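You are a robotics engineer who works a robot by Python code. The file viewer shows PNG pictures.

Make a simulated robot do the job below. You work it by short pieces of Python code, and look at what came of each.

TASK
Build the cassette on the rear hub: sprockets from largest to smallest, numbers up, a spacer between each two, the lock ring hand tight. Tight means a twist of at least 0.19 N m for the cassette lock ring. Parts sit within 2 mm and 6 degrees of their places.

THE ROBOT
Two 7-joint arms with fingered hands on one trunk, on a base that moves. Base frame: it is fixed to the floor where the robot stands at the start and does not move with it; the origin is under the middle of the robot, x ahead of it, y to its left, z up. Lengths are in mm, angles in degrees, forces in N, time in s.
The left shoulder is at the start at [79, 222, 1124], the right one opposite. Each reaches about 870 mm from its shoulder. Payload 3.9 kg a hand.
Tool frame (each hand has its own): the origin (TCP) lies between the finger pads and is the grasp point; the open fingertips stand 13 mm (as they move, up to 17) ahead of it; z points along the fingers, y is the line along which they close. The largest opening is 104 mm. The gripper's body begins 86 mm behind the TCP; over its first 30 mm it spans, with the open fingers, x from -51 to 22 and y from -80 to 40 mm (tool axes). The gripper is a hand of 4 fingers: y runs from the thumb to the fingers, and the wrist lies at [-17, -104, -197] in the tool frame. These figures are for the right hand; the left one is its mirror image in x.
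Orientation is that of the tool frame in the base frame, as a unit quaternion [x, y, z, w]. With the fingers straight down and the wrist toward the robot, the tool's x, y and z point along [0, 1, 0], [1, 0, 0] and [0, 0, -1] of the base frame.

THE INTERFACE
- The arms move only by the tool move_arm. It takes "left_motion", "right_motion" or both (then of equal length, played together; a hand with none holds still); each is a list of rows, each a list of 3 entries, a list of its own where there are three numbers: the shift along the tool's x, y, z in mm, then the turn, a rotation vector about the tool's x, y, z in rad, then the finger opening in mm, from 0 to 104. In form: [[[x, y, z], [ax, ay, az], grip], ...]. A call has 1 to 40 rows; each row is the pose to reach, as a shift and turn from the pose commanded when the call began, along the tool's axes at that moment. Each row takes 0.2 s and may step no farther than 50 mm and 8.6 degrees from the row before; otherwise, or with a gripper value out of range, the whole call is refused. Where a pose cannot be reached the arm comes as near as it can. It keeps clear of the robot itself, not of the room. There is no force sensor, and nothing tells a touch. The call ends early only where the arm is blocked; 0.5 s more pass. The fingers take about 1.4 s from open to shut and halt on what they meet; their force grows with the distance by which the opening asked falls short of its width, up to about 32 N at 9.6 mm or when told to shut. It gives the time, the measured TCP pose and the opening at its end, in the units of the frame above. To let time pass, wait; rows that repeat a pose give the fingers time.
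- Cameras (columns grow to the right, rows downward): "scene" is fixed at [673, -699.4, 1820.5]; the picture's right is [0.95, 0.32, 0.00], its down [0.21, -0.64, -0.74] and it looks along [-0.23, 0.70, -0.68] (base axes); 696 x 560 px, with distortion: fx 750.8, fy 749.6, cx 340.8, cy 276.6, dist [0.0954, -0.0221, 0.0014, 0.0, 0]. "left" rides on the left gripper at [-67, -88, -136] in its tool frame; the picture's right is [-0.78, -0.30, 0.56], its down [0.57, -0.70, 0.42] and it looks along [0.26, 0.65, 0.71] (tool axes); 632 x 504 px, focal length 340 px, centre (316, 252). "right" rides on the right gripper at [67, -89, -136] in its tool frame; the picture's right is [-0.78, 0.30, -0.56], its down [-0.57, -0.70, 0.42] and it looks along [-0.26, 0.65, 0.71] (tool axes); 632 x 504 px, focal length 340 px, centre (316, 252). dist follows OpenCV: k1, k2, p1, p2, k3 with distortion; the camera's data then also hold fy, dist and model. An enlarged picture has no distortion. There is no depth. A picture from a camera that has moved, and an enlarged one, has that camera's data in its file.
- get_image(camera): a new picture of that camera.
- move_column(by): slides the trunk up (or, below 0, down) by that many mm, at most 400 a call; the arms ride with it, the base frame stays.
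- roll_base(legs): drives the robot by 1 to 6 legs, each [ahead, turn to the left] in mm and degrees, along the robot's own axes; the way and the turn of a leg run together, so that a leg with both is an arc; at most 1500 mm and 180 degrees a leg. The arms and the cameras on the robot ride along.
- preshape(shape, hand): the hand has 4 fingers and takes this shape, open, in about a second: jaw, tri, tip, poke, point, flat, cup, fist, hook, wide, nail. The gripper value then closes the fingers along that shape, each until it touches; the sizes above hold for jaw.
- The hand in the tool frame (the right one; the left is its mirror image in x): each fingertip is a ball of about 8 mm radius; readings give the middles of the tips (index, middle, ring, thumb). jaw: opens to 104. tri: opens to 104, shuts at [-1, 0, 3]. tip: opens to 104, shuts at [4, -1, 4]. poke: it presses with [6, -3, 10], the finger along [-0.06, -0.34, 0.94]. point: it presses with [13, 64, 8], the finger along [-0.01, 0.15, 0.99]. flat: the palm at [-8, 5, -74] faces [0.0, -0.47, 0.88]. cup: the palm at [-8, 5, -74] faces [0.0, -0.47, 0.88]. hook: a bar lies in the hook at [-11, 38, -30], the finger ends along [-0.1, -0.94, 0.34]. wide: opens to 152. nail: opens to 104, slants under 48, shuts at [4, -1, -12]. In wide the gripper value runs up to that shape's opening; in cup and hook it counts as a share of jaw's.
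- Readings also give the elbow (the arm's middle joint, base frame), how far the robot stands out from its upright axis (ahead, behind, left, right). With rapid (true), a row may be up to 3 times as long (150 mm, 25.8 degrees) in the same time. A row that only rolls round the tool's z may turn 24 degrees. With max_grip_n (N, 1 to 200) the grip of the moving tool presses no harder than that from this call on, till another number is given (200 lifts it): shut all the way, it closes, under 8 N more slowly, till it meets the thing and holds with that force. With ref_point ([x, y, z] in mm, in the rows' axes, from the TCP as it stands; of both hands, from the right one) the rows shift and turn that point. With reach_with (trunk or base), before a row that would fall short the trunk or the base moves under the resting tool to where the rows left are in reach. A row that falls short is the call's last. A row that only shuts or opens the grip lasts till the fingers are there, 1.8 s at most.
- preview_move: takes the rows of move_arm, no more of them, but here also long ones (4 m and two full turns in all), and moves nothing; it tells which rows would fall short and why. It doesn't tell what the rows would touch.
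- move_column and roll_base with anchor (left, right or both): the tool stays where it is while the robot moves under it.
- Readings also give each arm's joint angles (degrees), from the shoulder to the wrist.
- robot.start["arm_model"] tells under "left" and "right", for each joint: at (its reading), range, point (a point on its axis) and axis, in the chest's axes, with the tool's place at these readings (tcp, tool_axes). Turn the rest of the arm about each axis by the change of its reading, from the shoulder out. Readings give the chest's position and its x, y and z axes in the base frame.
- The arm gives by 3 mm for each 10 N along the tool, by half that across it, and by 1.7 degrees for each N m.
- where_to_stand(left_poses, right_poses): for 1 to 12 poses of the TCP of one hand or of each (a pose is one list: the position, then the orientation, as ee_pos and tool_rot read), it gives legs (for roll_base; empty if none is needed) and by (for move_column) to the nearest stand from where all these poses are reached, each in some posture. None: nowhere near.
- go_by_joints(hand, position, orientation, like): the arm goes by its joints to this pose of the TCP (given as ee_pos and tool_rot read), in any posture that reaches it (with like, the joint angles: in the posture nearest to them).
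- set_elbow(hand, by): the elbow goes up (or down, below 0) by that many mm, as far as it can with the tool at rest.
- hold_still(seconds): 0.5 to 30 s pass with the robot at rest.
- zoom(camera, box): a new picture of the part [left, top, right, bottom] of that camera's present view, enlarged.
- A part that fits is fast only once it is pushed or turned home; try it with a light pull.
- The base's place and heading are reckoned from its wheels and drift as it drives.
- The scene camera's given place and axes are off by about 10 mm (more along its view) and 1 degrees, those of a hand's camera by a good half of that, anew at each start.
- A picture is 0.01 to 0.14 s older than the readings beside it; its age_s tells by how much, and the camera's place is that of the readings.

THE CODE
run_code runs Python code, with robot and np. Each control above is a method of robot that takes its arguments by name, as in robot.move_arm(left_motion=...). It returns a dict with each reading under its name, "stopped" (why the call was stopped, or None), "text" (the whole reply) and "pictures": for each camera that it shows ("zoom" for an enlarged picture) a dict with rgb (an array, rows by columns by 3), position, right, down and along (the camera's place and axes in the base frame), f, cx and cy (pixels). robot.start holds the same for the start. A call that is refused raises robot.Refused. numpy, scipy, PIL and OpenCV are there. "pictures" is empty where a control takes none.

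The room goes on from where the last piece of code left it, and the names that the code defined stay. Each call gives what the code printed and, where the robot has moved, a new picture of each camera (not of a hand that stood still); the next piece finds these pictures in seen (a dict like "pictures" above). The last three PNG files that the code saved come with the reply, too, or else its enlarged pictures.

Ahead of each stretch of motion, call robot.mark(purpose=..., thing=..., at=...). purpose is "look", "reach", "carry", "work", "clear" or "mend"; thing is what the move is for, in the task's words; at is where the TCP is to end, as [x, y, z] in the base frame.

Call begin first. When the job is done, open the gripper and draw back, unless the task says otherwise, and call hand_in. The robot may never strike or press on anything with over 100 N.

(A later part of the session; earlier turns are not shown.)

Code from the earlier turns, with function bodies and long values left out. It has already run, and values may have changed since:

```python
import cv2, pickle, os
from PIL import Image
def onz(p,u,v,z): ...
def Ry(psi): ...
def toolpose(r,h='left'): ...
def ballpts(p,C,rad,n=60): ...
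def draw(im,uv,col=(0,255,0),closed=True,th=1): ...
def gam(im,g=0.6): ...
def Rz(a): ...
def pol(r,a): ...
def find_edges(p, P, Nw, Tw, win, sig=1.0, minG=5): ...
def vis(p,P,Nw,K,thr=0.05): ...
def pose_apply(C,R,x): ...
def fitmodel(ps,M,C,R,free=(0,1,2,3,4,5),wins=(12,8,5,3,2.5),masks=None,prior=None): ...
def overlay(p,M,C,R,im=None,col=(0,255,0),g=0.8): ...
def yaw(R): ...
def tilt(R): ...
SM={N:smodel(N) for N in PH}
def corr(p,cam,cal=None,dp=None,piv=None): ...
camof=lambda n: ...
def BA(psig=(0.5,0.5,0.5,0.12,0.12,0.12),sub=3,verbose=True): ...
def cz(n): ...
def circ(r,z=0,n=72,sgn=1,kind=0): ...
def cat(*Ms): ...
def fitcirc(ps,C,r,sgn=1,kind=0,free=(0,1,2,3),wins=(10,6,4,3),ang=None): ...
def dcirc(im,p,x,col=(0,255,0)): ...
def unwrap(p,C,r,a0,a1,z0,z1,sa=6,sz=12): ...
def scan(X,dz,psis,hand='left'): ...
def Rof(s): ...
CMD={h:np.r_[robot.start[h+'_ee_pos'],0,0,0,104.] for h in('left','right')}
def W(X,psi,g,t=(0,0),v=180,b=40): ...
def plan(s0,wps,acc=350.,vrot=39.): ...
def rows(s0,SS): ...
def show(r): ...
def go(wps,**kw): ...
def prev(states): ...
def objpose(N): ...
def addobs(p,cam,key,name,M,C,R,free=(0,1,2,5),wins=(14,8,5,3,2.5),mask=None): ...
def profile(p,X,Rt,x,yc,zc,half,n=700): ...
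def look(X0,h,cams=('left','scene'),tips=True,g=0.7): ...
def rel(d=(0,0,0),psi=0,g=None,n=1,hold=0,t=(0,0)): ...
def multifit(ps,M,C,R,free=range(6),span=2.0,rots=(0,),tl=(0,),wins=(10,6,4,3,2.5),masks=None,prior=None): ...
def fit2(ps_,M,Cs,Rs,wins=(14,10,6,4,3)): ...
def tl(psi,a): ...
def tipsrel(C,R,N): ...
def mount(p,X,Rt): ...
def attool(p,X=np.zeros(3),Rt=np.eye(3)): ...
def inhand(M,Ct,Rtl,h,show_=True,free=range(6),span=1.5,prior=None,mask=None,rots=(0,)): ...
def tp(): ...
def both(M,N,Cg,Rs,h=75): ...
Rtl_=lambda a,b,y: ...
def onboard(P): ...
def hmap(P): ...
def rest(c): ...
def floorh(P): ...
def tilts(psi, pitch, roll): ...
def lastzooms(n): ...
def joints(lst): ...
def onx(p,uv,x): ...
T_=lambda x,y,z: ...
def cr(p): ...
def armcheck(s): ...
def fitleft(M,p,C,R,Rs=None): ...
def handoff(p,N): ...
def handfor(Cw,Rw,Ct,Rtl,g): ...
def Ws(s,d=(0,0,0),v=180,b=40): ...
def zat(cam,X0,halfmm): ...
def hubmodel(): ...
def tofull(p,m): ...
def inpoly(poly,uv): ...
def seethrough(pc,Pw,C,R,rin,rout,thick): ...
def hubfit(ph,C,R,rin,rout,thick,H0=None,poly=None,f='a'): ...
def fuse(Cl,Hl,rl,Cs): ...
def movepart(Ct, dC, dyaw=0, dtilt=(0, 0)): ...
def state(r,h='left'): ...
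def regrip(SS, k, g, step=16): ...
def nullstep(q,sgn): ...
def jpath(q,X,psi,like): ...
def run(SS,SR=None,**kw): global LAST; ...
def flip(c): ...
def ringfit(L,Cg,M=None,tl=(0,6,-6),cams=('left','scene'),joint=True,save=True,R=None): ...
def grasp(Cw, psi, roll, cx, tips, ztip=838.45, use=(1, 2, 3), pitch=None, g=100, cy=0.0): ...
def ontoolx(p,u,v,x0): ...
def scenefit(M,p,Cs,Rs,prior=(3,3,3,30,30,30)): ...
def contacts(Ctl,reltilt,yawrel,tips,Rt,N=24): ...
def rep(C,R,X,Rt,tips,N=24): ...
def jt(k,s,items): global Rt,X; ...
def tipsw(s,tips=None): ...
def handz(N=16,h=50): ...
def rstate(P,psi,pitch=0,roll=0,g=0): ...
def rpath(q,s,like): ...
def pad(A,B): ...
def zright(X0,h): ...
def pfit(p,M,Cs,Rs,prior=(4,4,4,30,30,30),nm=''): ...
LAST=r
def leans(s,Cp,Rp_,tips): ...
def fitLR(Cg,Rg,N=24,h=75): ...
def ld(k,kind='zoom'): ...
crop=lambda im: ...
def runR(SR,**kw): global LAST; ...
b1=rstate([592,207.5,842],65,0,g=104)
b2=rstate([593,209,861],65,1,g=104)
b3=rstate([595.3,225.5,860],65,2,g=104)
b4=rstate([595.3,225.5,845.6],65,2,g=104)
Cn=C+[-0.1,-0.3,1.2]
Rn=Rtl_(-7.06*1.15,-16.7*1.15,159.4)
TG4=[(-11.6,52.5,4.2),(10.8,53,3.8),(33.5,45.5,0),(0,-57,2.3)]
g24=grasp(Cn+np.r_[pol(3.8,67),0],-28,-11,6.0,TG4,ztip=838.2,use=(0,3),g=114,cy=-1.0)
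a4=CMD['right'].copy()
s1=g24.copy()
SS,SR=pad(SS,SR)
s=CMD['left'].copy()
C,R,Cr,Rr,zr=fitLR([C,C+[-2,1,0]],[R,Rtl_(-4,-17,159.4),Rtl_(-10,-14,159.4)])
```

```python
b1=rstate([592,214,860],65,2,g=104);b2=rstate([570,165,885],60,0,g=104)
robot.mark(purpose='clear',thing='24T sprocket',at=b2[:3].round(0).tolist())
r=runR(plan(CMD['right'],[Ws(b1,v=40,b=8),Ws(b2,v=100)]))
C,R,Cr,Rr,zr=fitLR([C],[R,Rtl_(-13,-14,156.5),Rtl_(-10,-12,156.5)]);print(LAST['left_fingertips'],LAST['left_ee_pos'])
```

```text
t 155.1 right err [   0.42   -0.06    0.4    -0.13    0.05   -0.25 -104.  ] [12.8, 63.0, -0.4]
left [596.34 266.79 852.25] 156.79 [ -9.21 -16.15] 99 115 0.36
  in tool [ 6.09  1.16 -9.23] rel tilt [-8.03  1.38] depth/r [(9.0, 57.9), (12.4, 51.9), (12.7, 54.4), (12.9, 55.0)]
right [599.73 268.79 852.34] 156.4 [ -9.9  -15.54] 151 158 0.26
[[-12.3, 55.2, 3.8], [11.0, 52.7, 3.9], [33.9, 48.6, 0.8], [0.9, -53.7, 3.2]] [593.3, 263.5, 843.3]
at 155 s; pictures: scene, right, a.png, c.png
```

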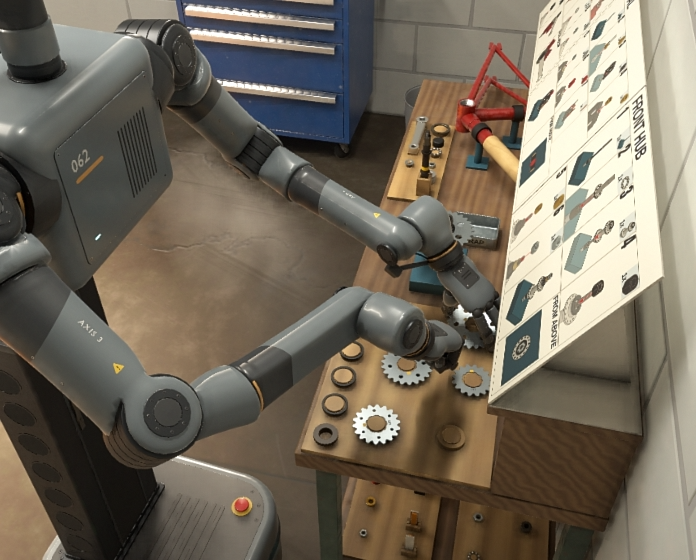

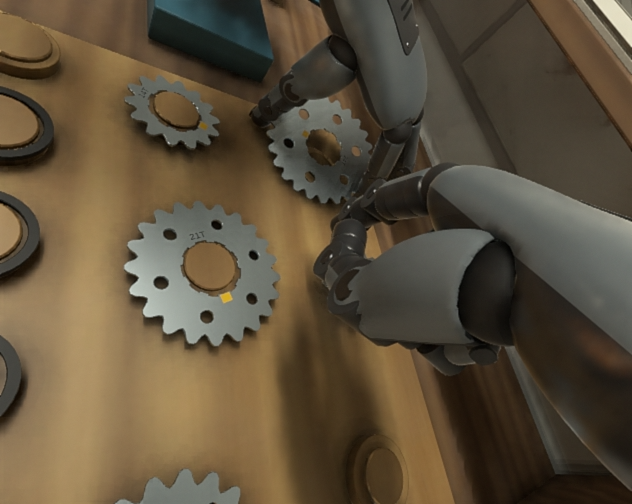

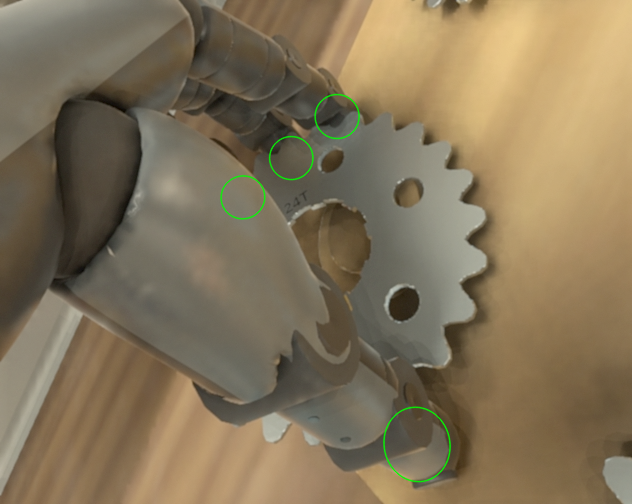

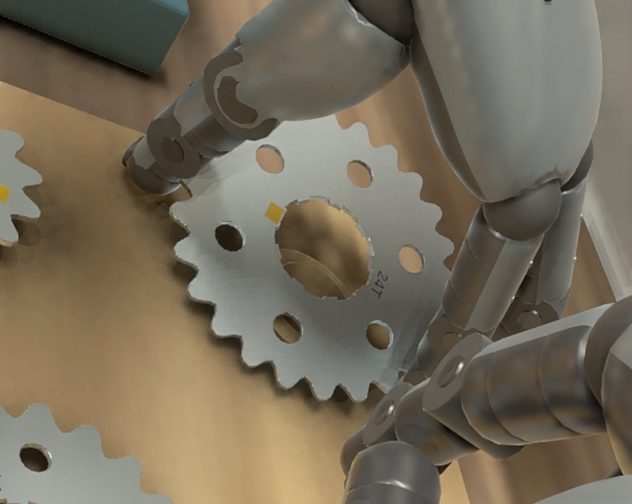

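```python
X,Rt=tp();Ct=Rt.T@(C-X);Rtl=Rt.T@R
s1=handfor([592,266,866],Rz(162),Ct,Rtl,80);print(s1)
s_=CMD['left'].copy();s_[2]+=6
robot.mark(purpose='carry',thing='24T sprocket',at=[502,403,950])
SS=plan(CMD['left'],[Ws(s_,v=25,b=4),Ws(s1,v=40)])
r=run(SS)
def inh(N,Cg,Rg,h=75):
    L=look(Cg,h,('left','scene'));X,Rt=tp();C,R=pfit(corr(attool(L['left'],X,Rt),'left'),SM[N],[Cg,np.array(Cg)-[0,0,2]],Rg,nm='left')
    print('  in tool',Rt.T@(C-X),'rel tilt',np.degrees((Rt.T@R[:,2])[:2]),'rel yaw %.2f'%(yaw(R)-state(LAST)[3]),'depth/r',[(round(float(-q[2]),1),round(float(np.hypot(*q[:2])),1)) for q in [R.T@(X+Rt@t-C) for t in LAST['left_fingertips']]]);return L,C,R
L,C,R=inh(24,np.array([592,266,866.]),[Rz(162),Rtl_(-3,0,162)])
LAST=robot.hold_still(seconds=1.0)
L,C,R=inh(24,C,[R])
```

```text
[588.28 259.62 857.69 -22.93  -7.96   1.86  80.  ]
t 156.5 stopped None | state [588.7  258.6  857.7  -22.65  -7.95   1.59  79.1 ] err [ 0.42 -1.02  0.01  0.28  0.01 -0.27 -0.9 ] chest 1310.9
  tips [[-10.9, 45.1, 3.7], [10.3, 46.8, 4.0], [33.4, 47.0, 0.4], [-1.0, -44.4, 4.2]] q [11.3, 34.9, -18.3, 90.7, 47.7, -52.7, -5.1] elbow [157.1, 378.7, 1080.7]
left [591.51 266.37 868.28] 163.5 [ 1.6  -1.41] 39 47 0.43
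  in tool [  5.94   0.7  -11.52] rel tilt [-8.59  3.6 ] rel yaw 186.16 depth/r [(9.7, 48.9), (13.1, 47.1), (13.0, 53.6), (17.3, 45.0)]
left [587.97 266.9  871.31] 163.87 [4.53 2.72] 36 47 0.48
  in tool [  4.68  -2.72 -14.47] rel tilt [-3.5   4.69] rel yaw 186.68 depth/r [(13.3, 55.1), (15.1, 52.5), (12.5, 58.0), (21.2, 45.5)]
at 158 s; pictures: scene, left, a.png, b.png
```

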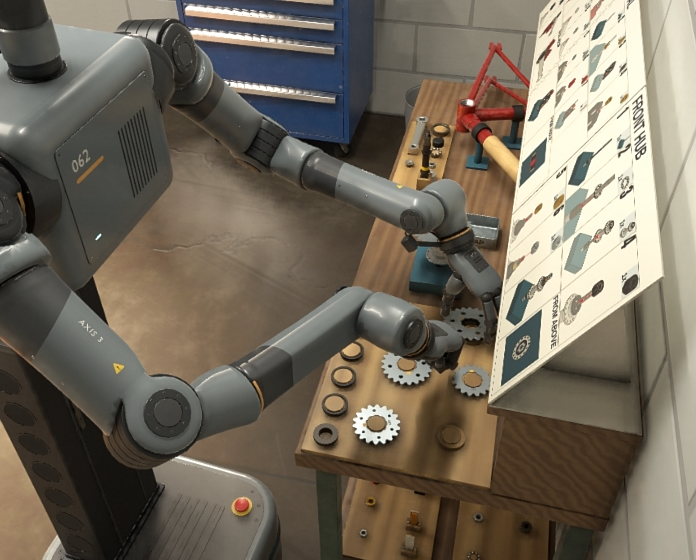

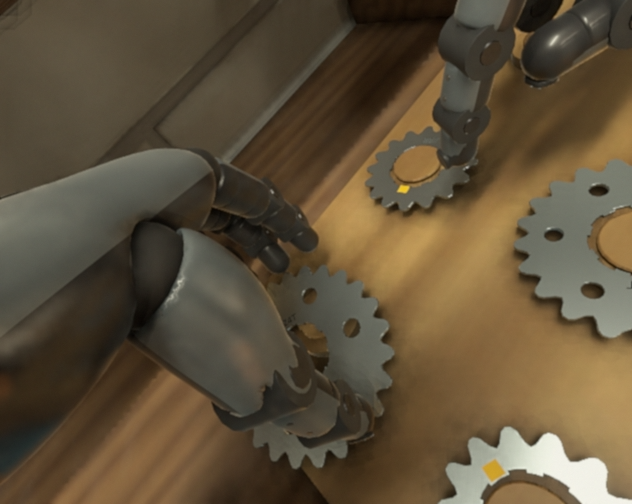

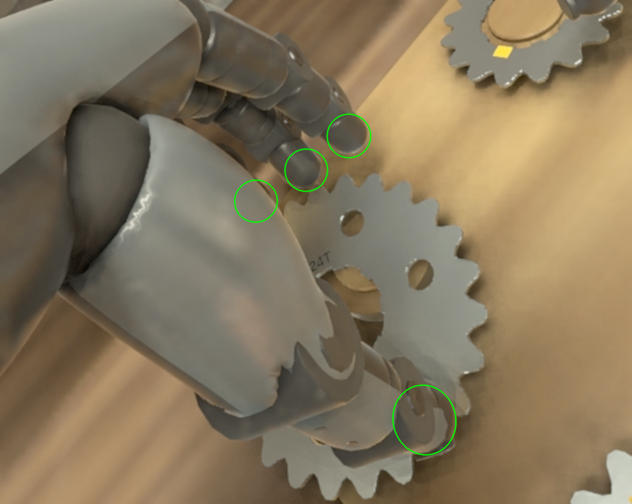

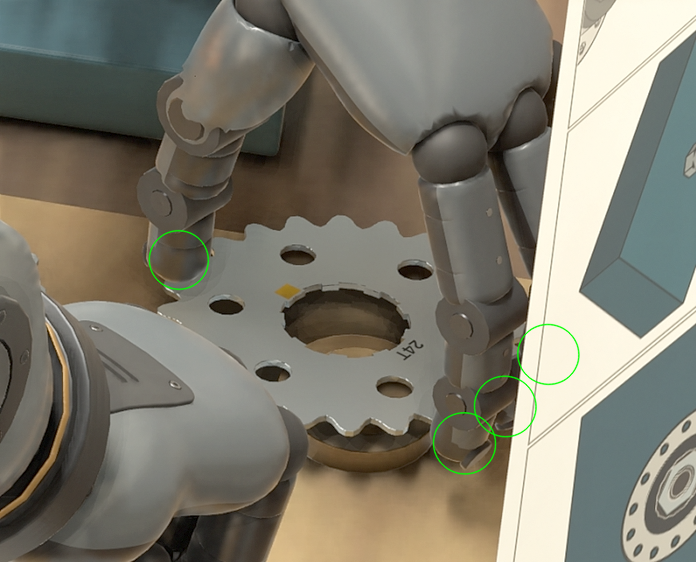

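```python
ps=corr(L['scene'],'scene')
print(onz(ps,346,318,843))
c0=onz(ps,346,318,843)
Rg=[Rtl_(a,b,y) for a,b in [(-8,8),(-3,10),(-10,3)] for y in (150,156,162)]
Cs,Rs_=pfit(ps,SM[24],[c0],Rg,nm='scene')
C,R,Cr,Rr,zr=fitLR([Cs],[Rs_])
Image.fromarray(overlay(ps,SM[24],Cs,Rs_)).save('b.png')
```

```text
[590.02 278.46 843.  ]
scene [589.44 281.17 839.73] 154.24 [-3.73  9.49] 133 141 0.15
left [589.32 279.39 840.7 ] 154.27 [-3.65  9.57] 117 132 0.28
  in tool [20.75 -7.13 14.12] rel tilt [-0.31 -5.52] depth/r [(-4.8, 64.5), (-4.3, 56.8), (-8.4, 56.6), (-15.0, 46.0)]
right [591.88 280.48 841.04] 154.19 [-3.55  9.54] 167 176 0.14
at 158 s; pictures: a.png, c.png, b.png
```

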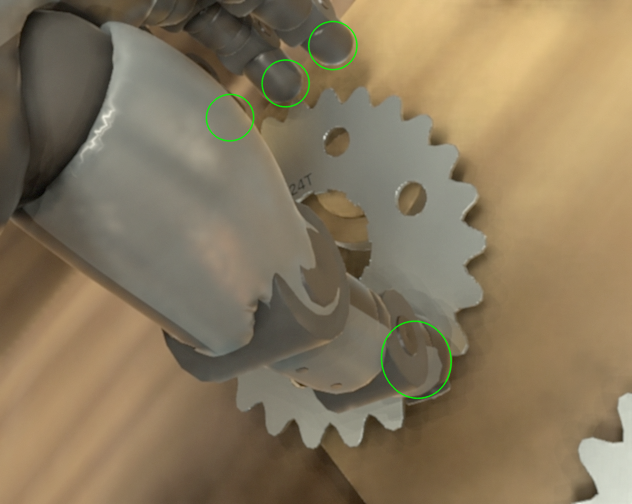

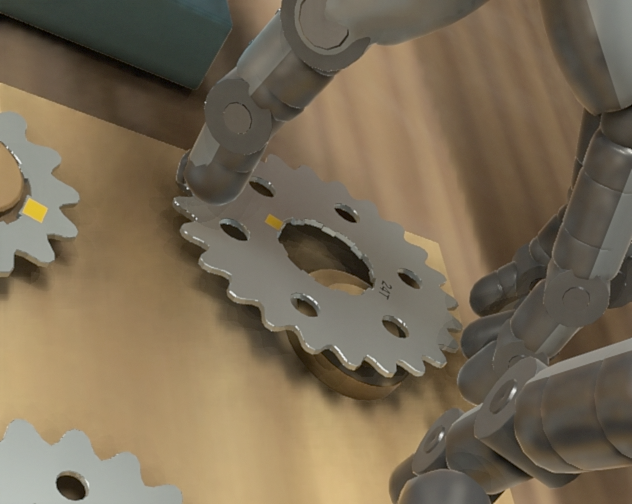

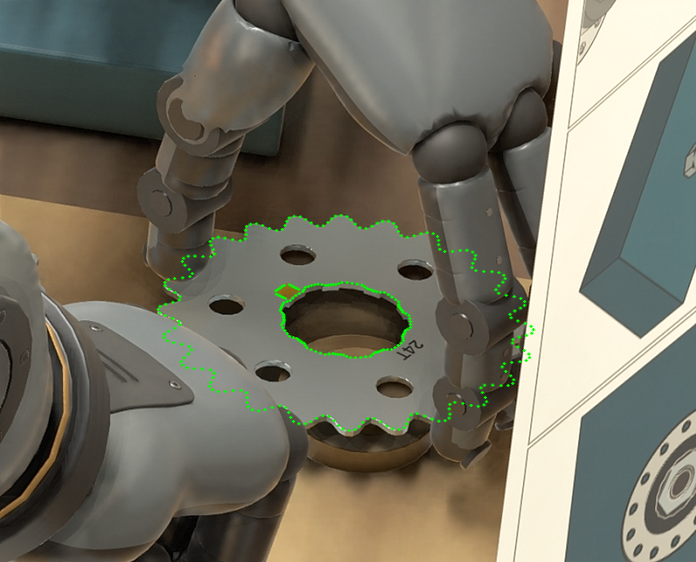

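```python
robot.mark(purpose='mend',thing='24T sprocket',at=[588,272,895])
s1=CMD['left'].copy();s1[2]+=22
s2=np.r_[588,272,897,-18,tilts(-18,2,-10),80]
SS=plan(CMD['left'],[Ws(s1,v=70,b=10),Ws(s2,v=70)]);SS=regrip(SS,1,114)
b2=rstate([595,215,872],65,2,g=104);b3=rstate([600.5,233.5,862],65,2,g=104)
SR=plan(CMD['right'],[Ws(b2,v=80,b=10),Ws(b3,v=50)]);SR=np.r_[[CMD['right']]*1,SR]
SS,SR=pad(SS,SR);r=run(SS,SR)
def rtip():
    Xr,Rr_=toolpose(LAST,'right');return CMD['right'][:3]+Rr_@np.array(LAST['right_fingertips'][0])
z5=zat('left',np.array([598,240,852.]),35);pl=corr(attool(z5,*tp()),'left');im=gam(z5['rgb'],0.7);draw(im,ballpts(pl,rtip(),7.2));Image.fromarray(overlay(pl,SM[24],C,R,im)).save('a.png');print(rtip())
```

```text
t 159.5 stopped None | state [588.7  271.9  894.9  -17.96   8.71  -5.15 110.7 ] err [ 0.7  -0.1  -2.1   0.04 -0.18 -0.16 -3.3 ] chest 1312.3
  tips [[-12.2, 60.3, 1.7], [11.1, 64.6, 1.0], [35.0, 65.1, -2.4], [0.1, -66.2, -1.1]] q [7.8, 34.5, -22.0, 101.1, 19.0, -56.6, 9.6] elbow [137.9, 376.0, 1073.1]
[600.11 233.18 861.07]
at 160 s; pictures: scene, right, left, a.png
```

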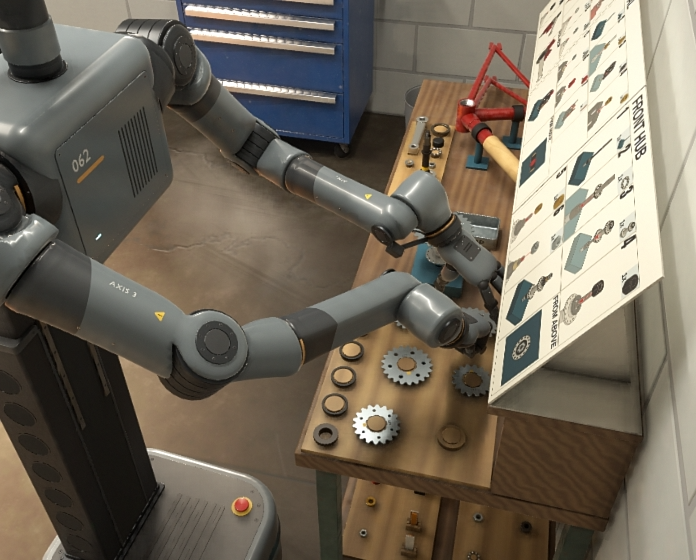

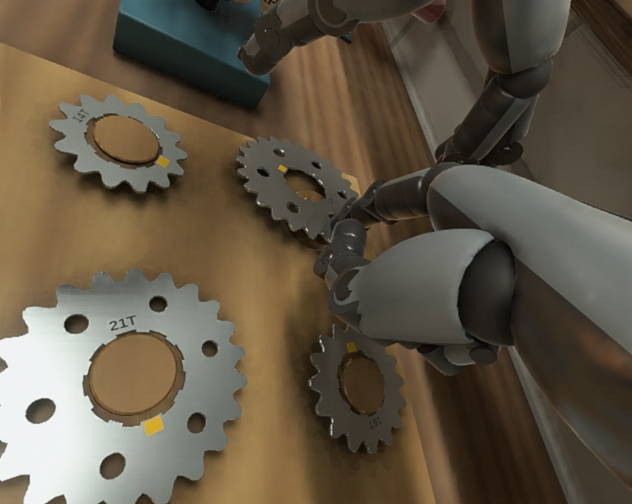

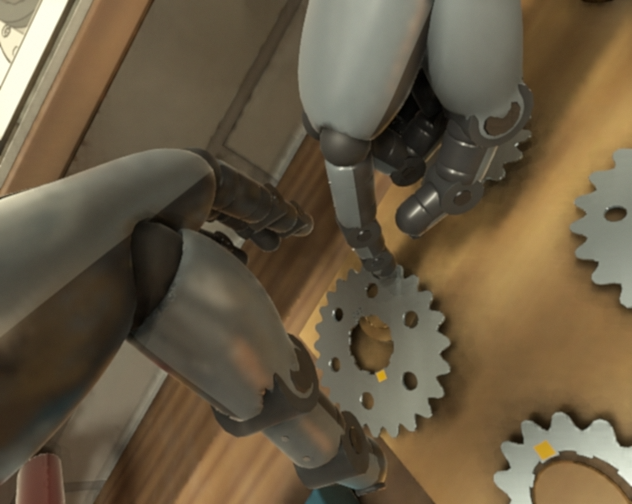

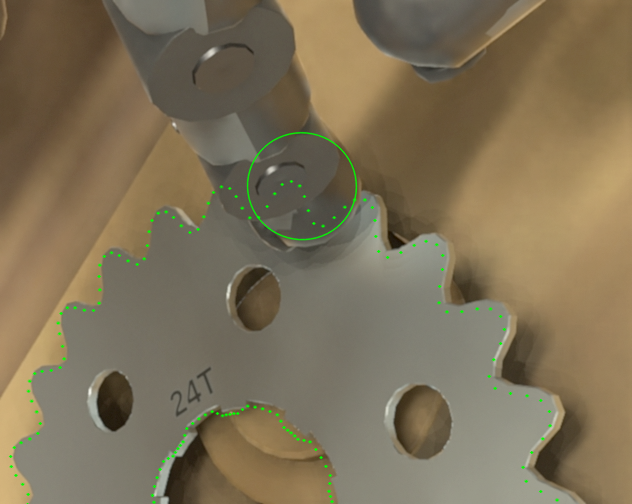

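```python
b4=rstate([600.5,234.3,857],65,2,g=104);b5=rstate([600.5,234.0,846.8],65,2,g=104)
robot.mark(purpose='work',thing='24T sprocket',at=b5[:3].round(0).tolist())
r=runR(plan(CMD['right'],[Ws(b4,v=25,b=2),Ws(b5,v=9)]))
C,R,Cr,Rr,zr=fitLR([[589.6,278,853],[589.6,279,848],[589.6,277,858]],[Rtl_(0,-14,154),Rtl_(0,-6,154),Rtl_(-6,-20,154)]);print(rtip())
```

```text
t 161.4 right err [   0.77    0.46    0.62   -0.29    0.48    0.1  -104.  ] [13.1, 64.4, 0.2]
left [589.46 278.95 843.55] 154.09 [ 0.2  -0.02] 151 162 0.19
  in tool [-2.21 -2.84 53.8 ] rel tilt [9.87 2.4 ] depth/r [(-52.2, 63.8), (-57.1, 65.2), (-64.6, 70.6), (-51.8, 66.5)]
right [590.25 280.75 844.99] 154.08 [ 0.1  -0.15] 169 173 0.13
[600.68 235.02 845.85]
at 161 s; pictures: scene, right, a.png, c.png
```

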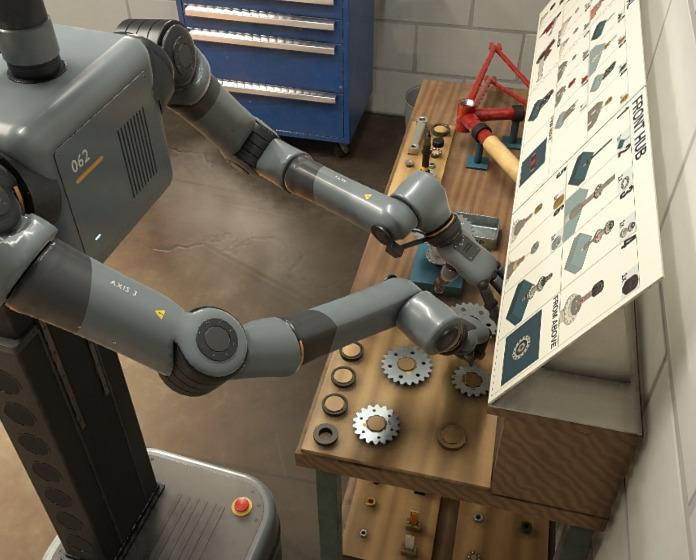

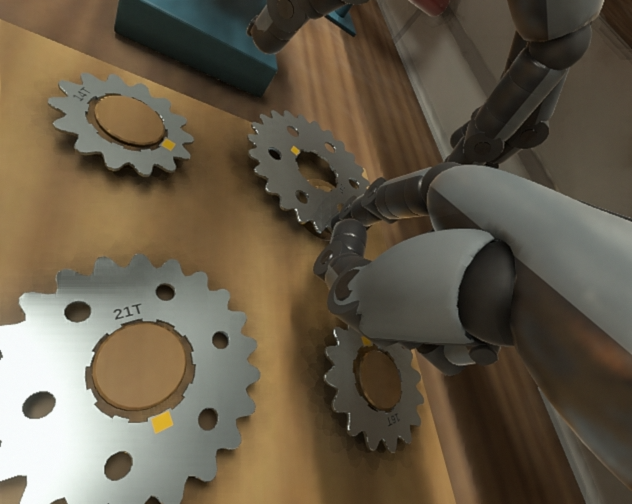

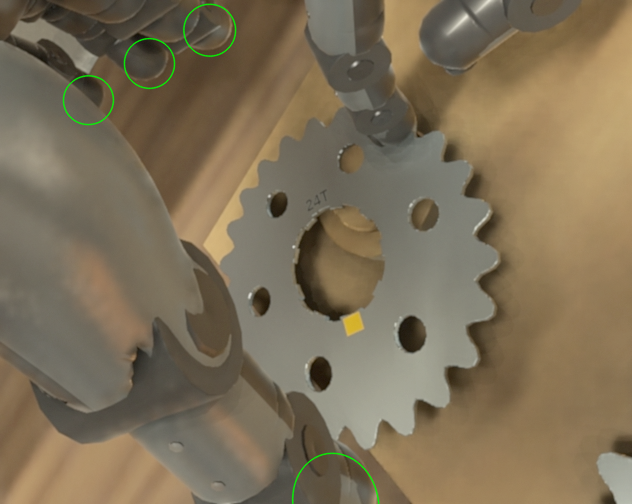

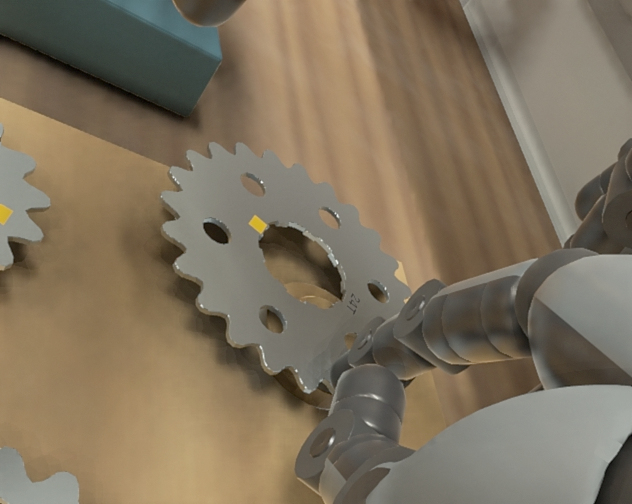

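```python
z5=zat('left',np.array([600,236,847.]),22);pl=corr(attool(z5,*tp()),'left');im=gam(z5['rgb'],0.7);draw(im,ballpts(pl,rtip(),7.2));Image.fromarray(im).save('a.png')
z6=zright(np.array([600,236,847.]),22);im=gam(z6['rgb'],0.6);draw(im,ballpts(corr(z6,'right'),toolpose(LAST,'right')[0]+toolpose(LAST,'right')[1]@np.array(LAST['right_fingertips'][0]),7.2));Image.fromarray(im).save('b.png')
z7=zat('scene',np.array([600,236,847.]),30);Image.fromarray(gam(z7['rgb'],0.6)).save('c.png')
a14=zat('left',objpose(14)[0],35);off=handoff(a14,14)
z8=zright(objpose(14)[0],38);pfit(corr(z8,'right'),SM[14],[objpose(14)[0]],[objpose(14)[1]],nm='14T right');print(objpose(14)[0])
z8=zright(objpose(16)[0],38);pfit(corr(z8,'right'),SM[16],[objpose(16)[0]],[objpose(16)[1]],nm='16T right');print(objpose(16)[0],LAST['right_ee_pos'],CMD['right'])
```

```text
seen [478.99 259.19 840.29] 344.6269814437921 [-0.1   0.53] 75 75 hand offset [0.06 0.61 0.72]
14T right [479.85 261.27 841.55] 344.6 [-0.06  0.02] 144 145 0.23
[479.05 259.79 841.02]
16T right [618.41 148.98 842.06] 104.22 [ 0.28 -0.07] 123 133 0.26
[617.93 146.75 841.05] [585.8, 171.7, 843.9] [585.03 171.24 843.28  65.     1.81  -0.85 104.  ]
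at 161 s; pictures: a.png, b.png, c.png
```

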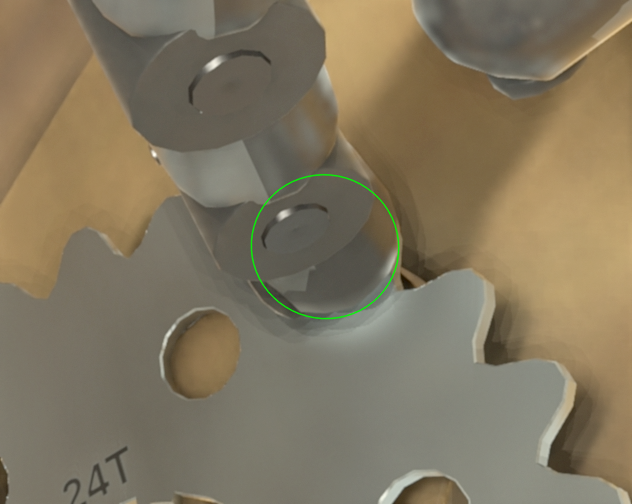

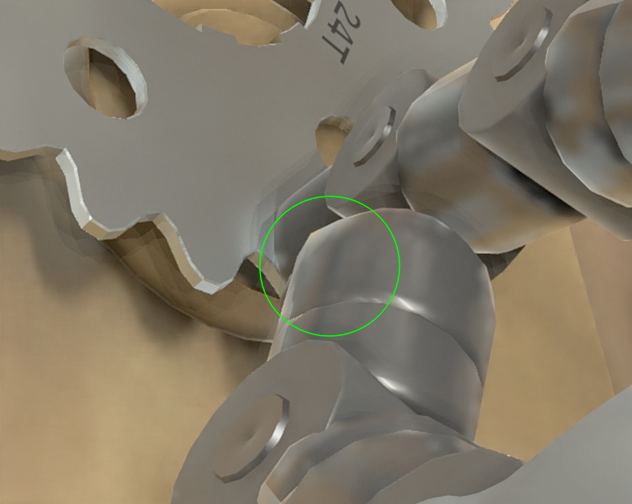

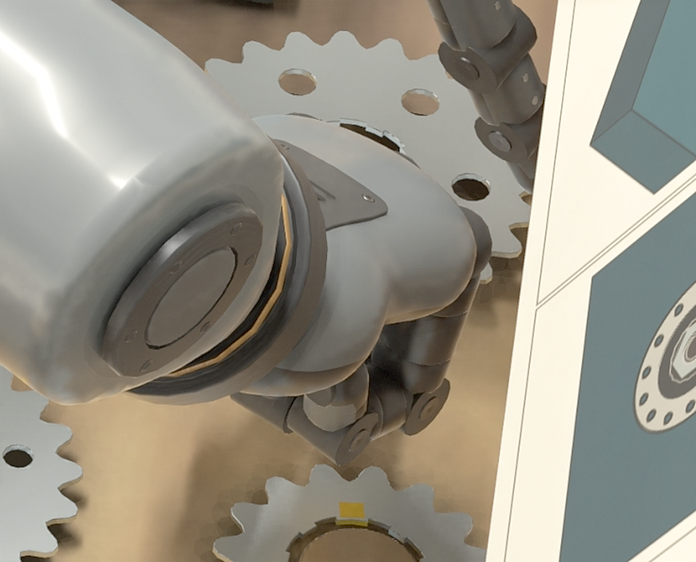

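```python
b5=CMD['right'].copy();b5[2]-=2.5
r=runR(plan(CMD['right'],[Ws(b5,v=6)]))
C,R,Cr,Rr,zr=fitLR([[589.6,278,853],[589.6,279,848],[589.6,277,858],[589.5,279,844]],[Rtl_(0,-14,154),Rtl_(0,-5,154),Rtl_(-6,-20,154)]);print(rtip(),LAST['right_ee_pos'])
```

```text
t 162.1 right err [ 0.57  0.86  2.62 -0.07  0.8  -0.09 -8.2 ] [13.2, 63.1, -1.2]
left [589.81 278.8  843.28] 153.45 [0.13 0.07] 156 163 0.2
  in tool [-2.3  -2.47 54.07] rel tilt [9.93 2.3 ] depth/r [(-52.3, 63.6), (-57.2, 64.9), (-64.7, 70.4), (-52.2, 66.8)]
right [591.15 280.48 844.16] 153.37 [ 0.12 -0.13] 164 175 0.16
[599.76 233.87 845.08] [585.6, 172.1, 843.4]
at 162 s; pictures: scene, right, a.png, c.png
```

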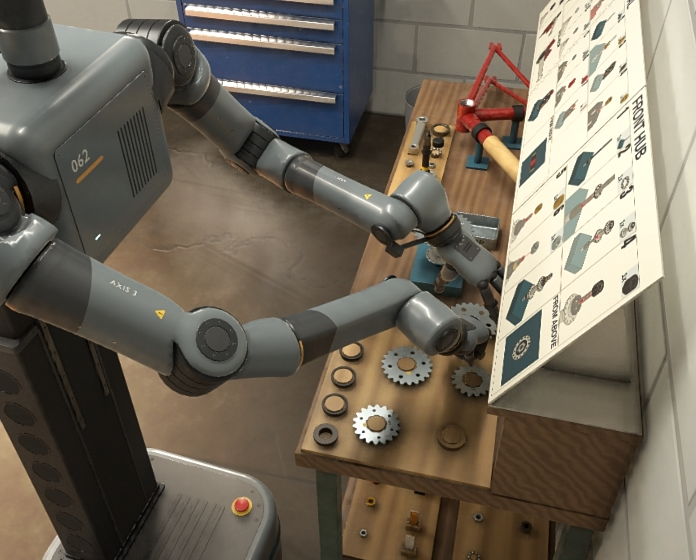

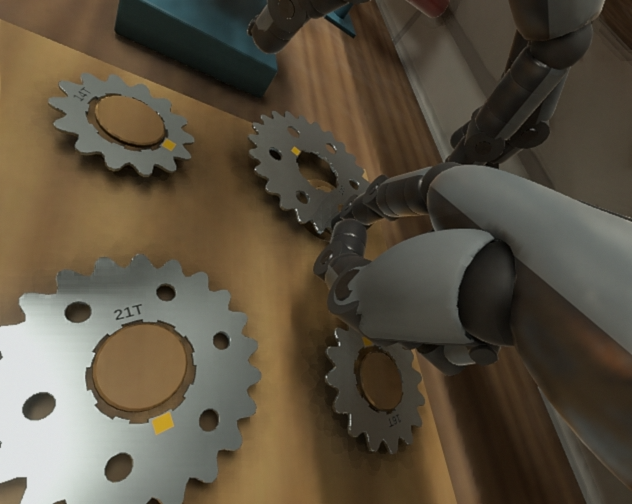

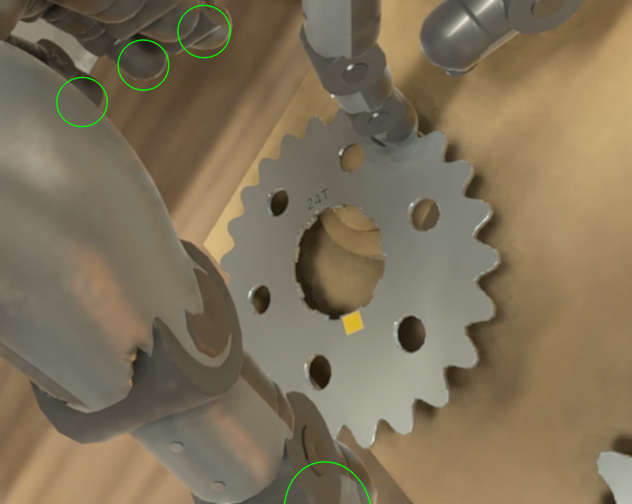

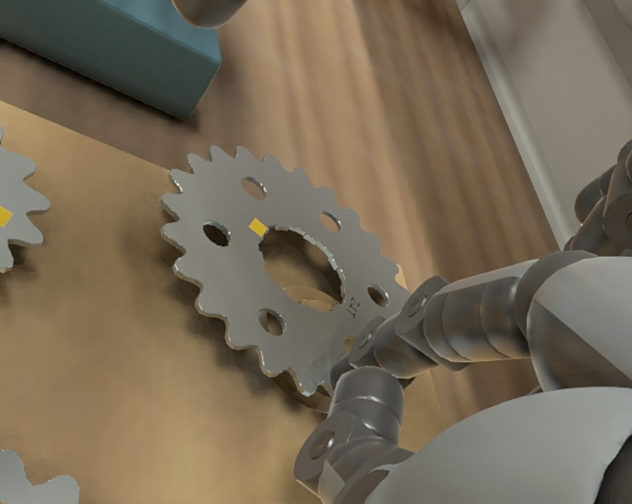

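```python
Cl=np.array([589.7,279.0,843.6])
g=grasp(Cl,-18,6,6.0,TG4,ztip=838.2,use=(0,1,2,3),g=112,cy=-1.0);print(leans(g,Cl,np.eye(3),TG4))
robot.mark(purpose='mend',thing='24T sprocket',at=(g[:3]+[4,-10,0]).round(1).tolist())
s1=g.copy();s1[2]+=22
SS=plan(CMD['left'],[Ws(s1,v=80,b=10),Ws(g,v=60)]);SS=np.r_[SS,[np.r_[g[:6],88]]*2]
a1=CMD['right'].copy();a1[2]+=2.2
SR=plan(CMD['right'],[Ws(a1,v=6)]);SS,SR=pad(SS,SR)
r=run(SS,SR,max_grip_n=5)
C,R,Cr,Rr,zr=fitLR([Cl],[Rz(153.5)])
```

```text
pitch 1.35 tips z [840.13 838.2  839.43 838.23] r [56.4 54.3 54.1 56.3]
[(3.5, 56.4, 3.2), (5.4, 54.3, 0.8), (4.2, 54.1, -1.9), (5.4, 56.3, -0.7)]
t 164.7 stopped None | state [588.7  273.3  840.6  -18.    -5.93   0.37  87.2 ] err [-0.19  0.02 -1.26 -0.    0.19 -0.2  -0.8 ] chest 1310.9
  tips [[-10.3, 51.3, 3.8], [11.0, 52.5, 3.2], [34.4, 46.0, -0.2], [0.1, -56.4, 1.6]] q [9.8, 34.1, -19.2, 89.4, 41.3, -49.4, 0.0] elbow [148.3, 373.7, 1076.6]
left [588.95 278.95 845.21] 155.38 [-2.1  -2.17] 95 102 0.28
  in tool [ 5.04 -1.61 -3.92] rel tilt [-8.43  0.15] depth/r [(5.2, 55.4), (7.8, 54.3), (7.9, 55.5), (4.9, 55.1)]
right [589.37 279.78 845.22] 155.23 [-2.03 -1.81] 159 167 0.19
at 165 s; pictures: scene, right, left, a.png, c.png
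```

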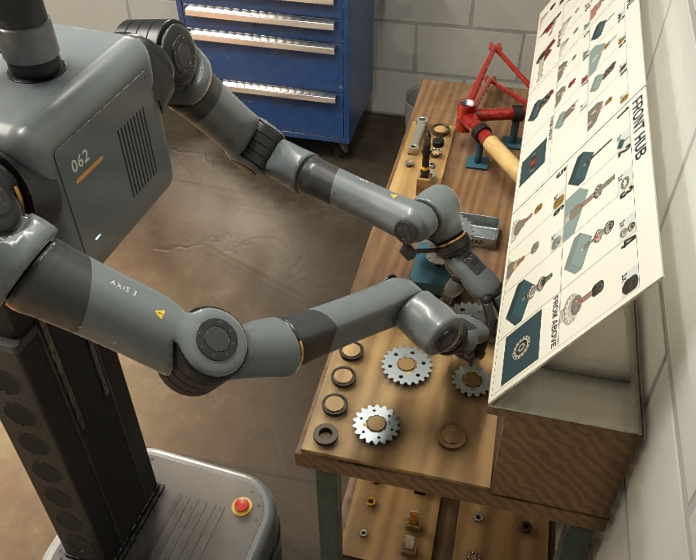

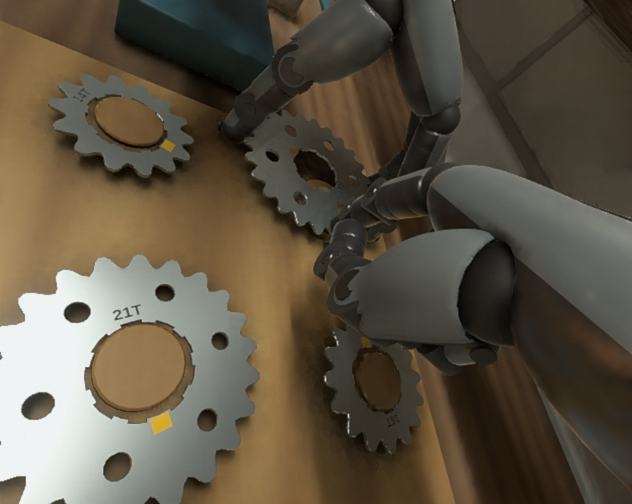

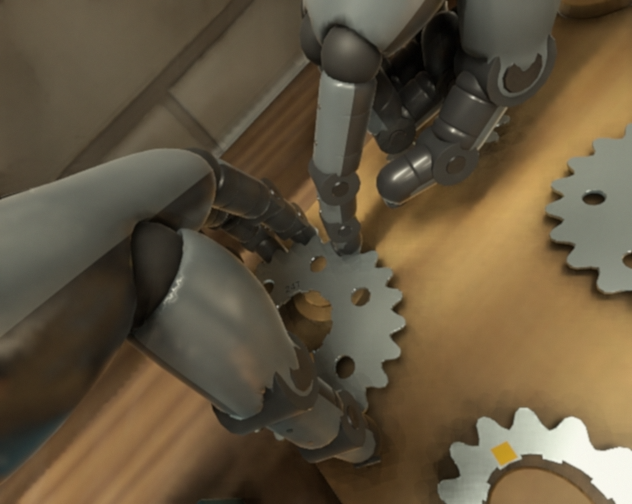

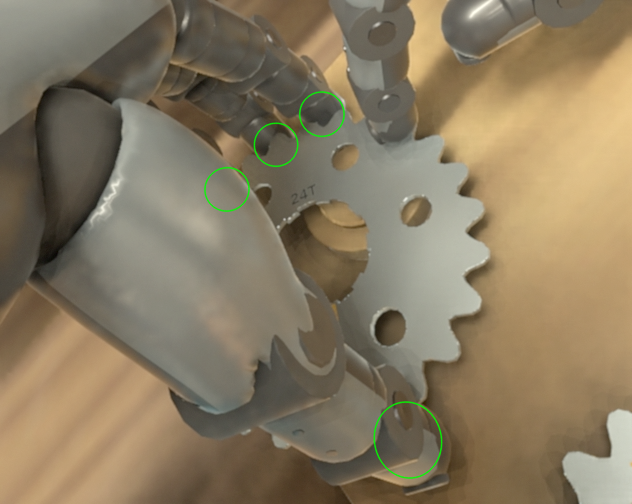

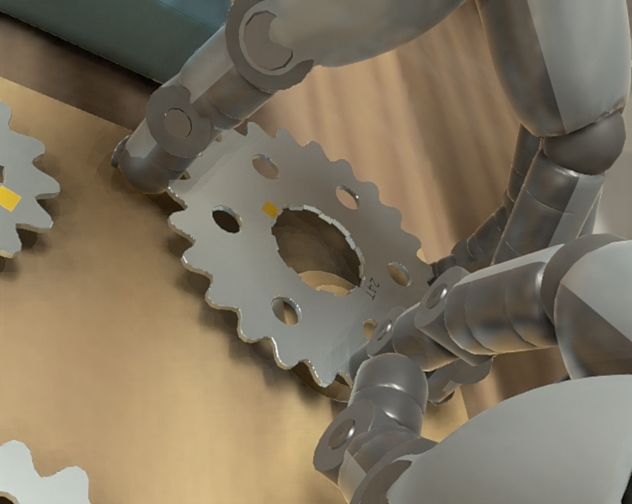

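```python
a1=rstate([600.5,231,860],65,2,g=104);a2=rstate([599,226.5,860],65,2,g=104)
SR=plan(CMD['right'],[Ws(a1,v=60,b=2),Ws(a2,v=30)])
s1=CMD['left'].copy();s1[:2]+=[4.5,-10.5]
SS=np.r_[[CMD['left']],plan(CMD['left'],[Ws(s1,v=25)])];SS,SR=pad(SS,SR);print(len(SS))
r=run(SS,SR)
C,R,Cr,Rr,zr=fitLR([[593,269,845],[593,271,843]],[Rtl_(-2,-2,155.4),Rtl_(-7,3,155.4),Rtl_(-3,9,155.4)])
```

```text
4
t 166.2 stopped None | state [594.5  264.   842.3  -18.1   -6.16   0.49  86.7 ] err [ 1.11  1.22  0.44 -0.1  -0.04 -0.08 -1.3 ] chest 1310.9
  tips [[-12.3, 50.9, 4.2], [12.1, 52.5, 4.7], [33.8, 51.4, 0.6], [0.3, -53.9, 2.1]] q [10.9, 33.1, -19.9, 88.8, 40.0, -49.7, 1.1] elbow [155.3, 371.1, 1075.3]
left [593.91 275.12 841.35] 157.78 [-5.73  8.5 ] 67 81 0.42
  in tool [11.88 -3.34 -0.82] rel tilt [ 0.35 -6.65] depth/r [(11.4, 58.5), (12.0, 54.8), (7.6, 58.5), (-2.9, 51.9)]
right [601.26 286.02 833.38] 160.73 [-4.24  7.46] 68 97 0.72
at 166 s; pictures: scene, right, left, a.png, c.png
```

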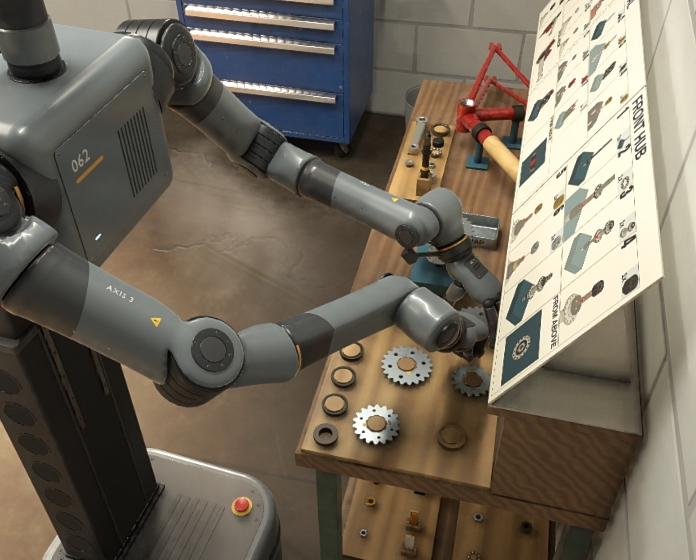

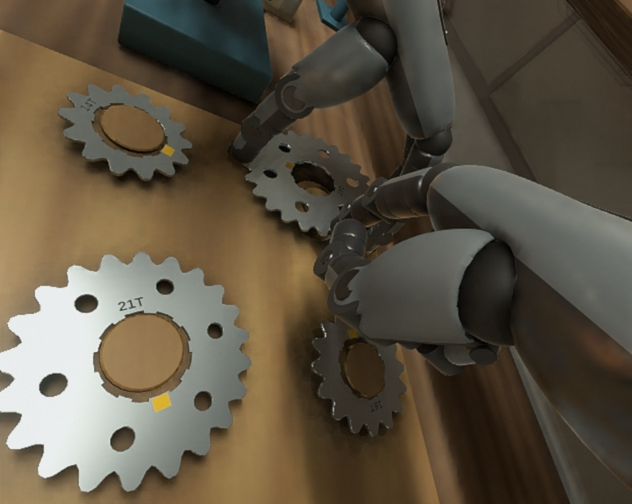

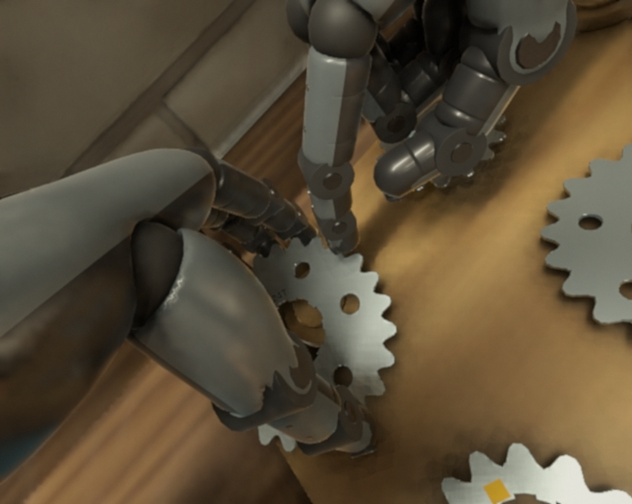

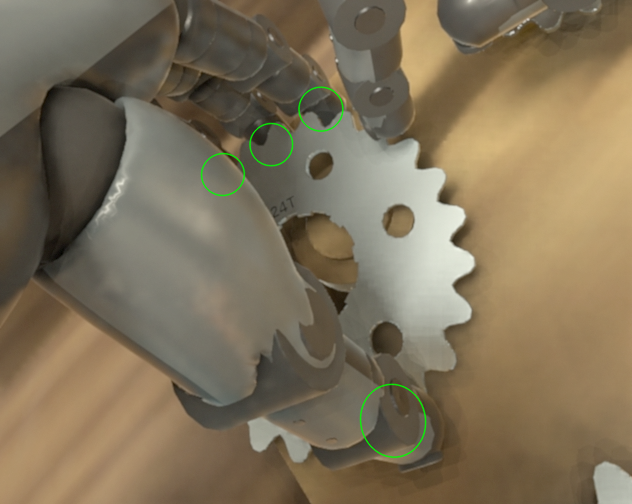

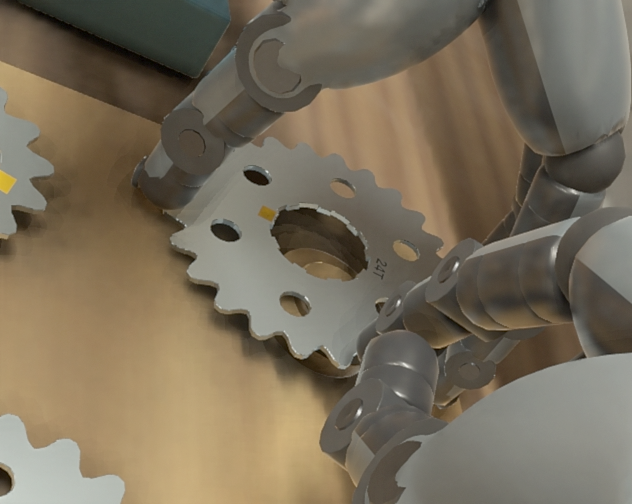

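```python
def yellowpt(p):
    im=p['rgb'].astype(float);m=(im[...,0]>1.0*im[...,1])&(im[...,2]<0.42*im[...,1])&(im[...,1]>0.68*im[...,0])&(im[...,0]>70)
    n,lab,st,cen_=cv2.connectedComponentsWithStats(m.astype(np.uint8));return [(cen_[k],st[k,4]) for k in range(1,n) if st[k,4]>25]
def robust(p,N,uv,z,nm='',yw=None,tl=(-9,0,9),y0=None):
    c0=onz(p,*uv,z)
    if y0 is None:
        ys=[(onz(p,*u,z)-c0)[:2] for u,a in yellowpt(p)];ys=[y for y in ys if 14<np.hypot(*y)<26];y0=np.degrees(np.arctan2(ys[0][1],ys[0][0]))
    return pfit(p,SM[N],[c0],[Rtl_(a,b,y0) for a in tl for b in tl],prior=(3,3,3,30,30,30),nm=nm)
Cr,Rr=robust(corr(zr,'right'),24,(318,242),842,'right')
C,R,Cr,Rr,zr=fitLR([Cr-[1,1,0.5]],[Rr])
```

```text
right [595.22 275.94 843.97] 173.48 [-12.37   4.25] 112 134 0.34
left [593.14 275.16 843.77] 173.71 [-12.19   5.27] 75 92 0.3
  in tool [11.42 -4.02 -3.23] rel tilt [ -4.64 -11.81] depth/r [(16.6, 57.9), (19.4, 53.7), (17.0, 57.4), (-6.0, 51.0)]
right [594.58 274.59 845.09] 173.72 [-12.1    4.45] 118 136 0.36
at 166 s; pictures: a.png, c.png
```

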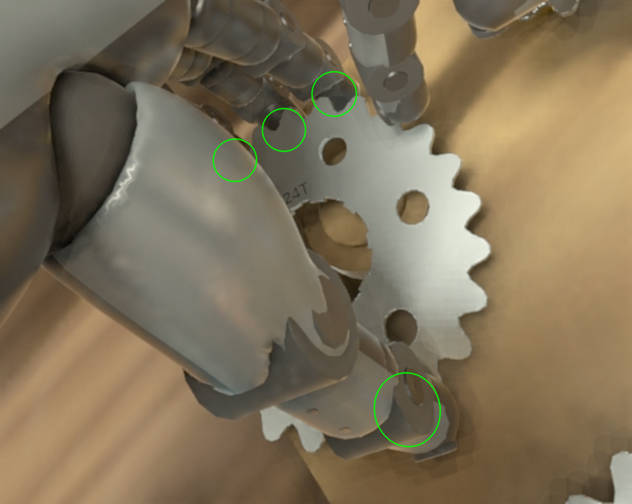

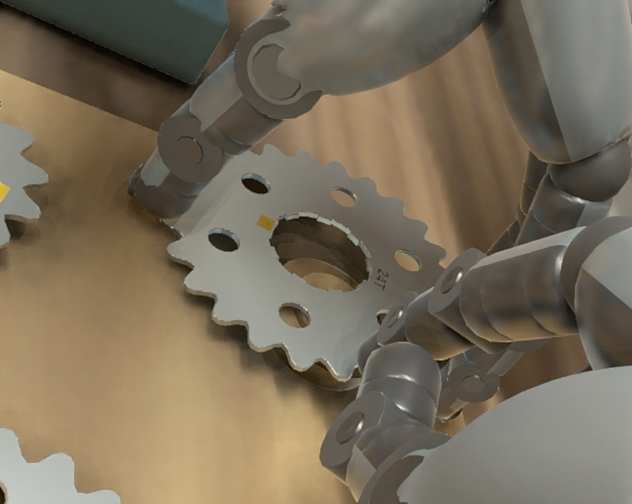

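```python
s0=CMD['left'].copy();s1=s0.copy();s1[2]+=3;s1[6]=116
s3=s1.copy();s3[2]+=25
s2=np.r_[591,270,892,-27,tilts(-27,2,-12),116]
SS=np.r_[[s1,s1],plan(s1,[Ws(s3,v=70,b=10),Ws(s2,v=70)])]
a2=rstate([592.4,231.3,862],56,1,g=104)
SR=np.r_[[CMD['right']]*2,plan(CMD['right'],[Ws(a2,v=30)])];SS,SR=pad(SS,SR)
r=run(SS,SR)
C,R,Cr,Rr,zr=fitLR([[593,275.5,841.5]],[Rtl_(-3,10,y) for y in (156,159,162,173.7)])
```

```text
t 168.1 stopped None | state [590.9  270.3  892.9  -27.06   9.6   -7.32 114.6 ] err [-0.1   0.3   0.9  -0.06 -0.19 -0.09 -1.4 ] chest 1311.5
  tips [[-12.9, 63.9, -0.5], [11.4, 65.0, 1.1], [35.1, 64.5, -2.8], [-0.7, -66.1, -1.2]] q [8.7, 37.6, -23.5, 100.4, 25.8, -52.9, 0.4] elbow [146.2, 389.6, 1083.3]
left [593.98 275.04 840.72] 158.05 [-2.3 10.4] 181 190 0.21
  in tool [-4.83 -1.58 51.36] rel tilt [19.65 -4.71] depth/r [(-40.4, 73.6), (-47.1, 70.7), (-58.9, 73.6), (-55.9, 61.8)]
right [594.72 275.77 841.21] 157.85 [-2.32 10.28] 161 175 0.15
at 168 s; pictures: scene, right, left, a.png, c.png
```

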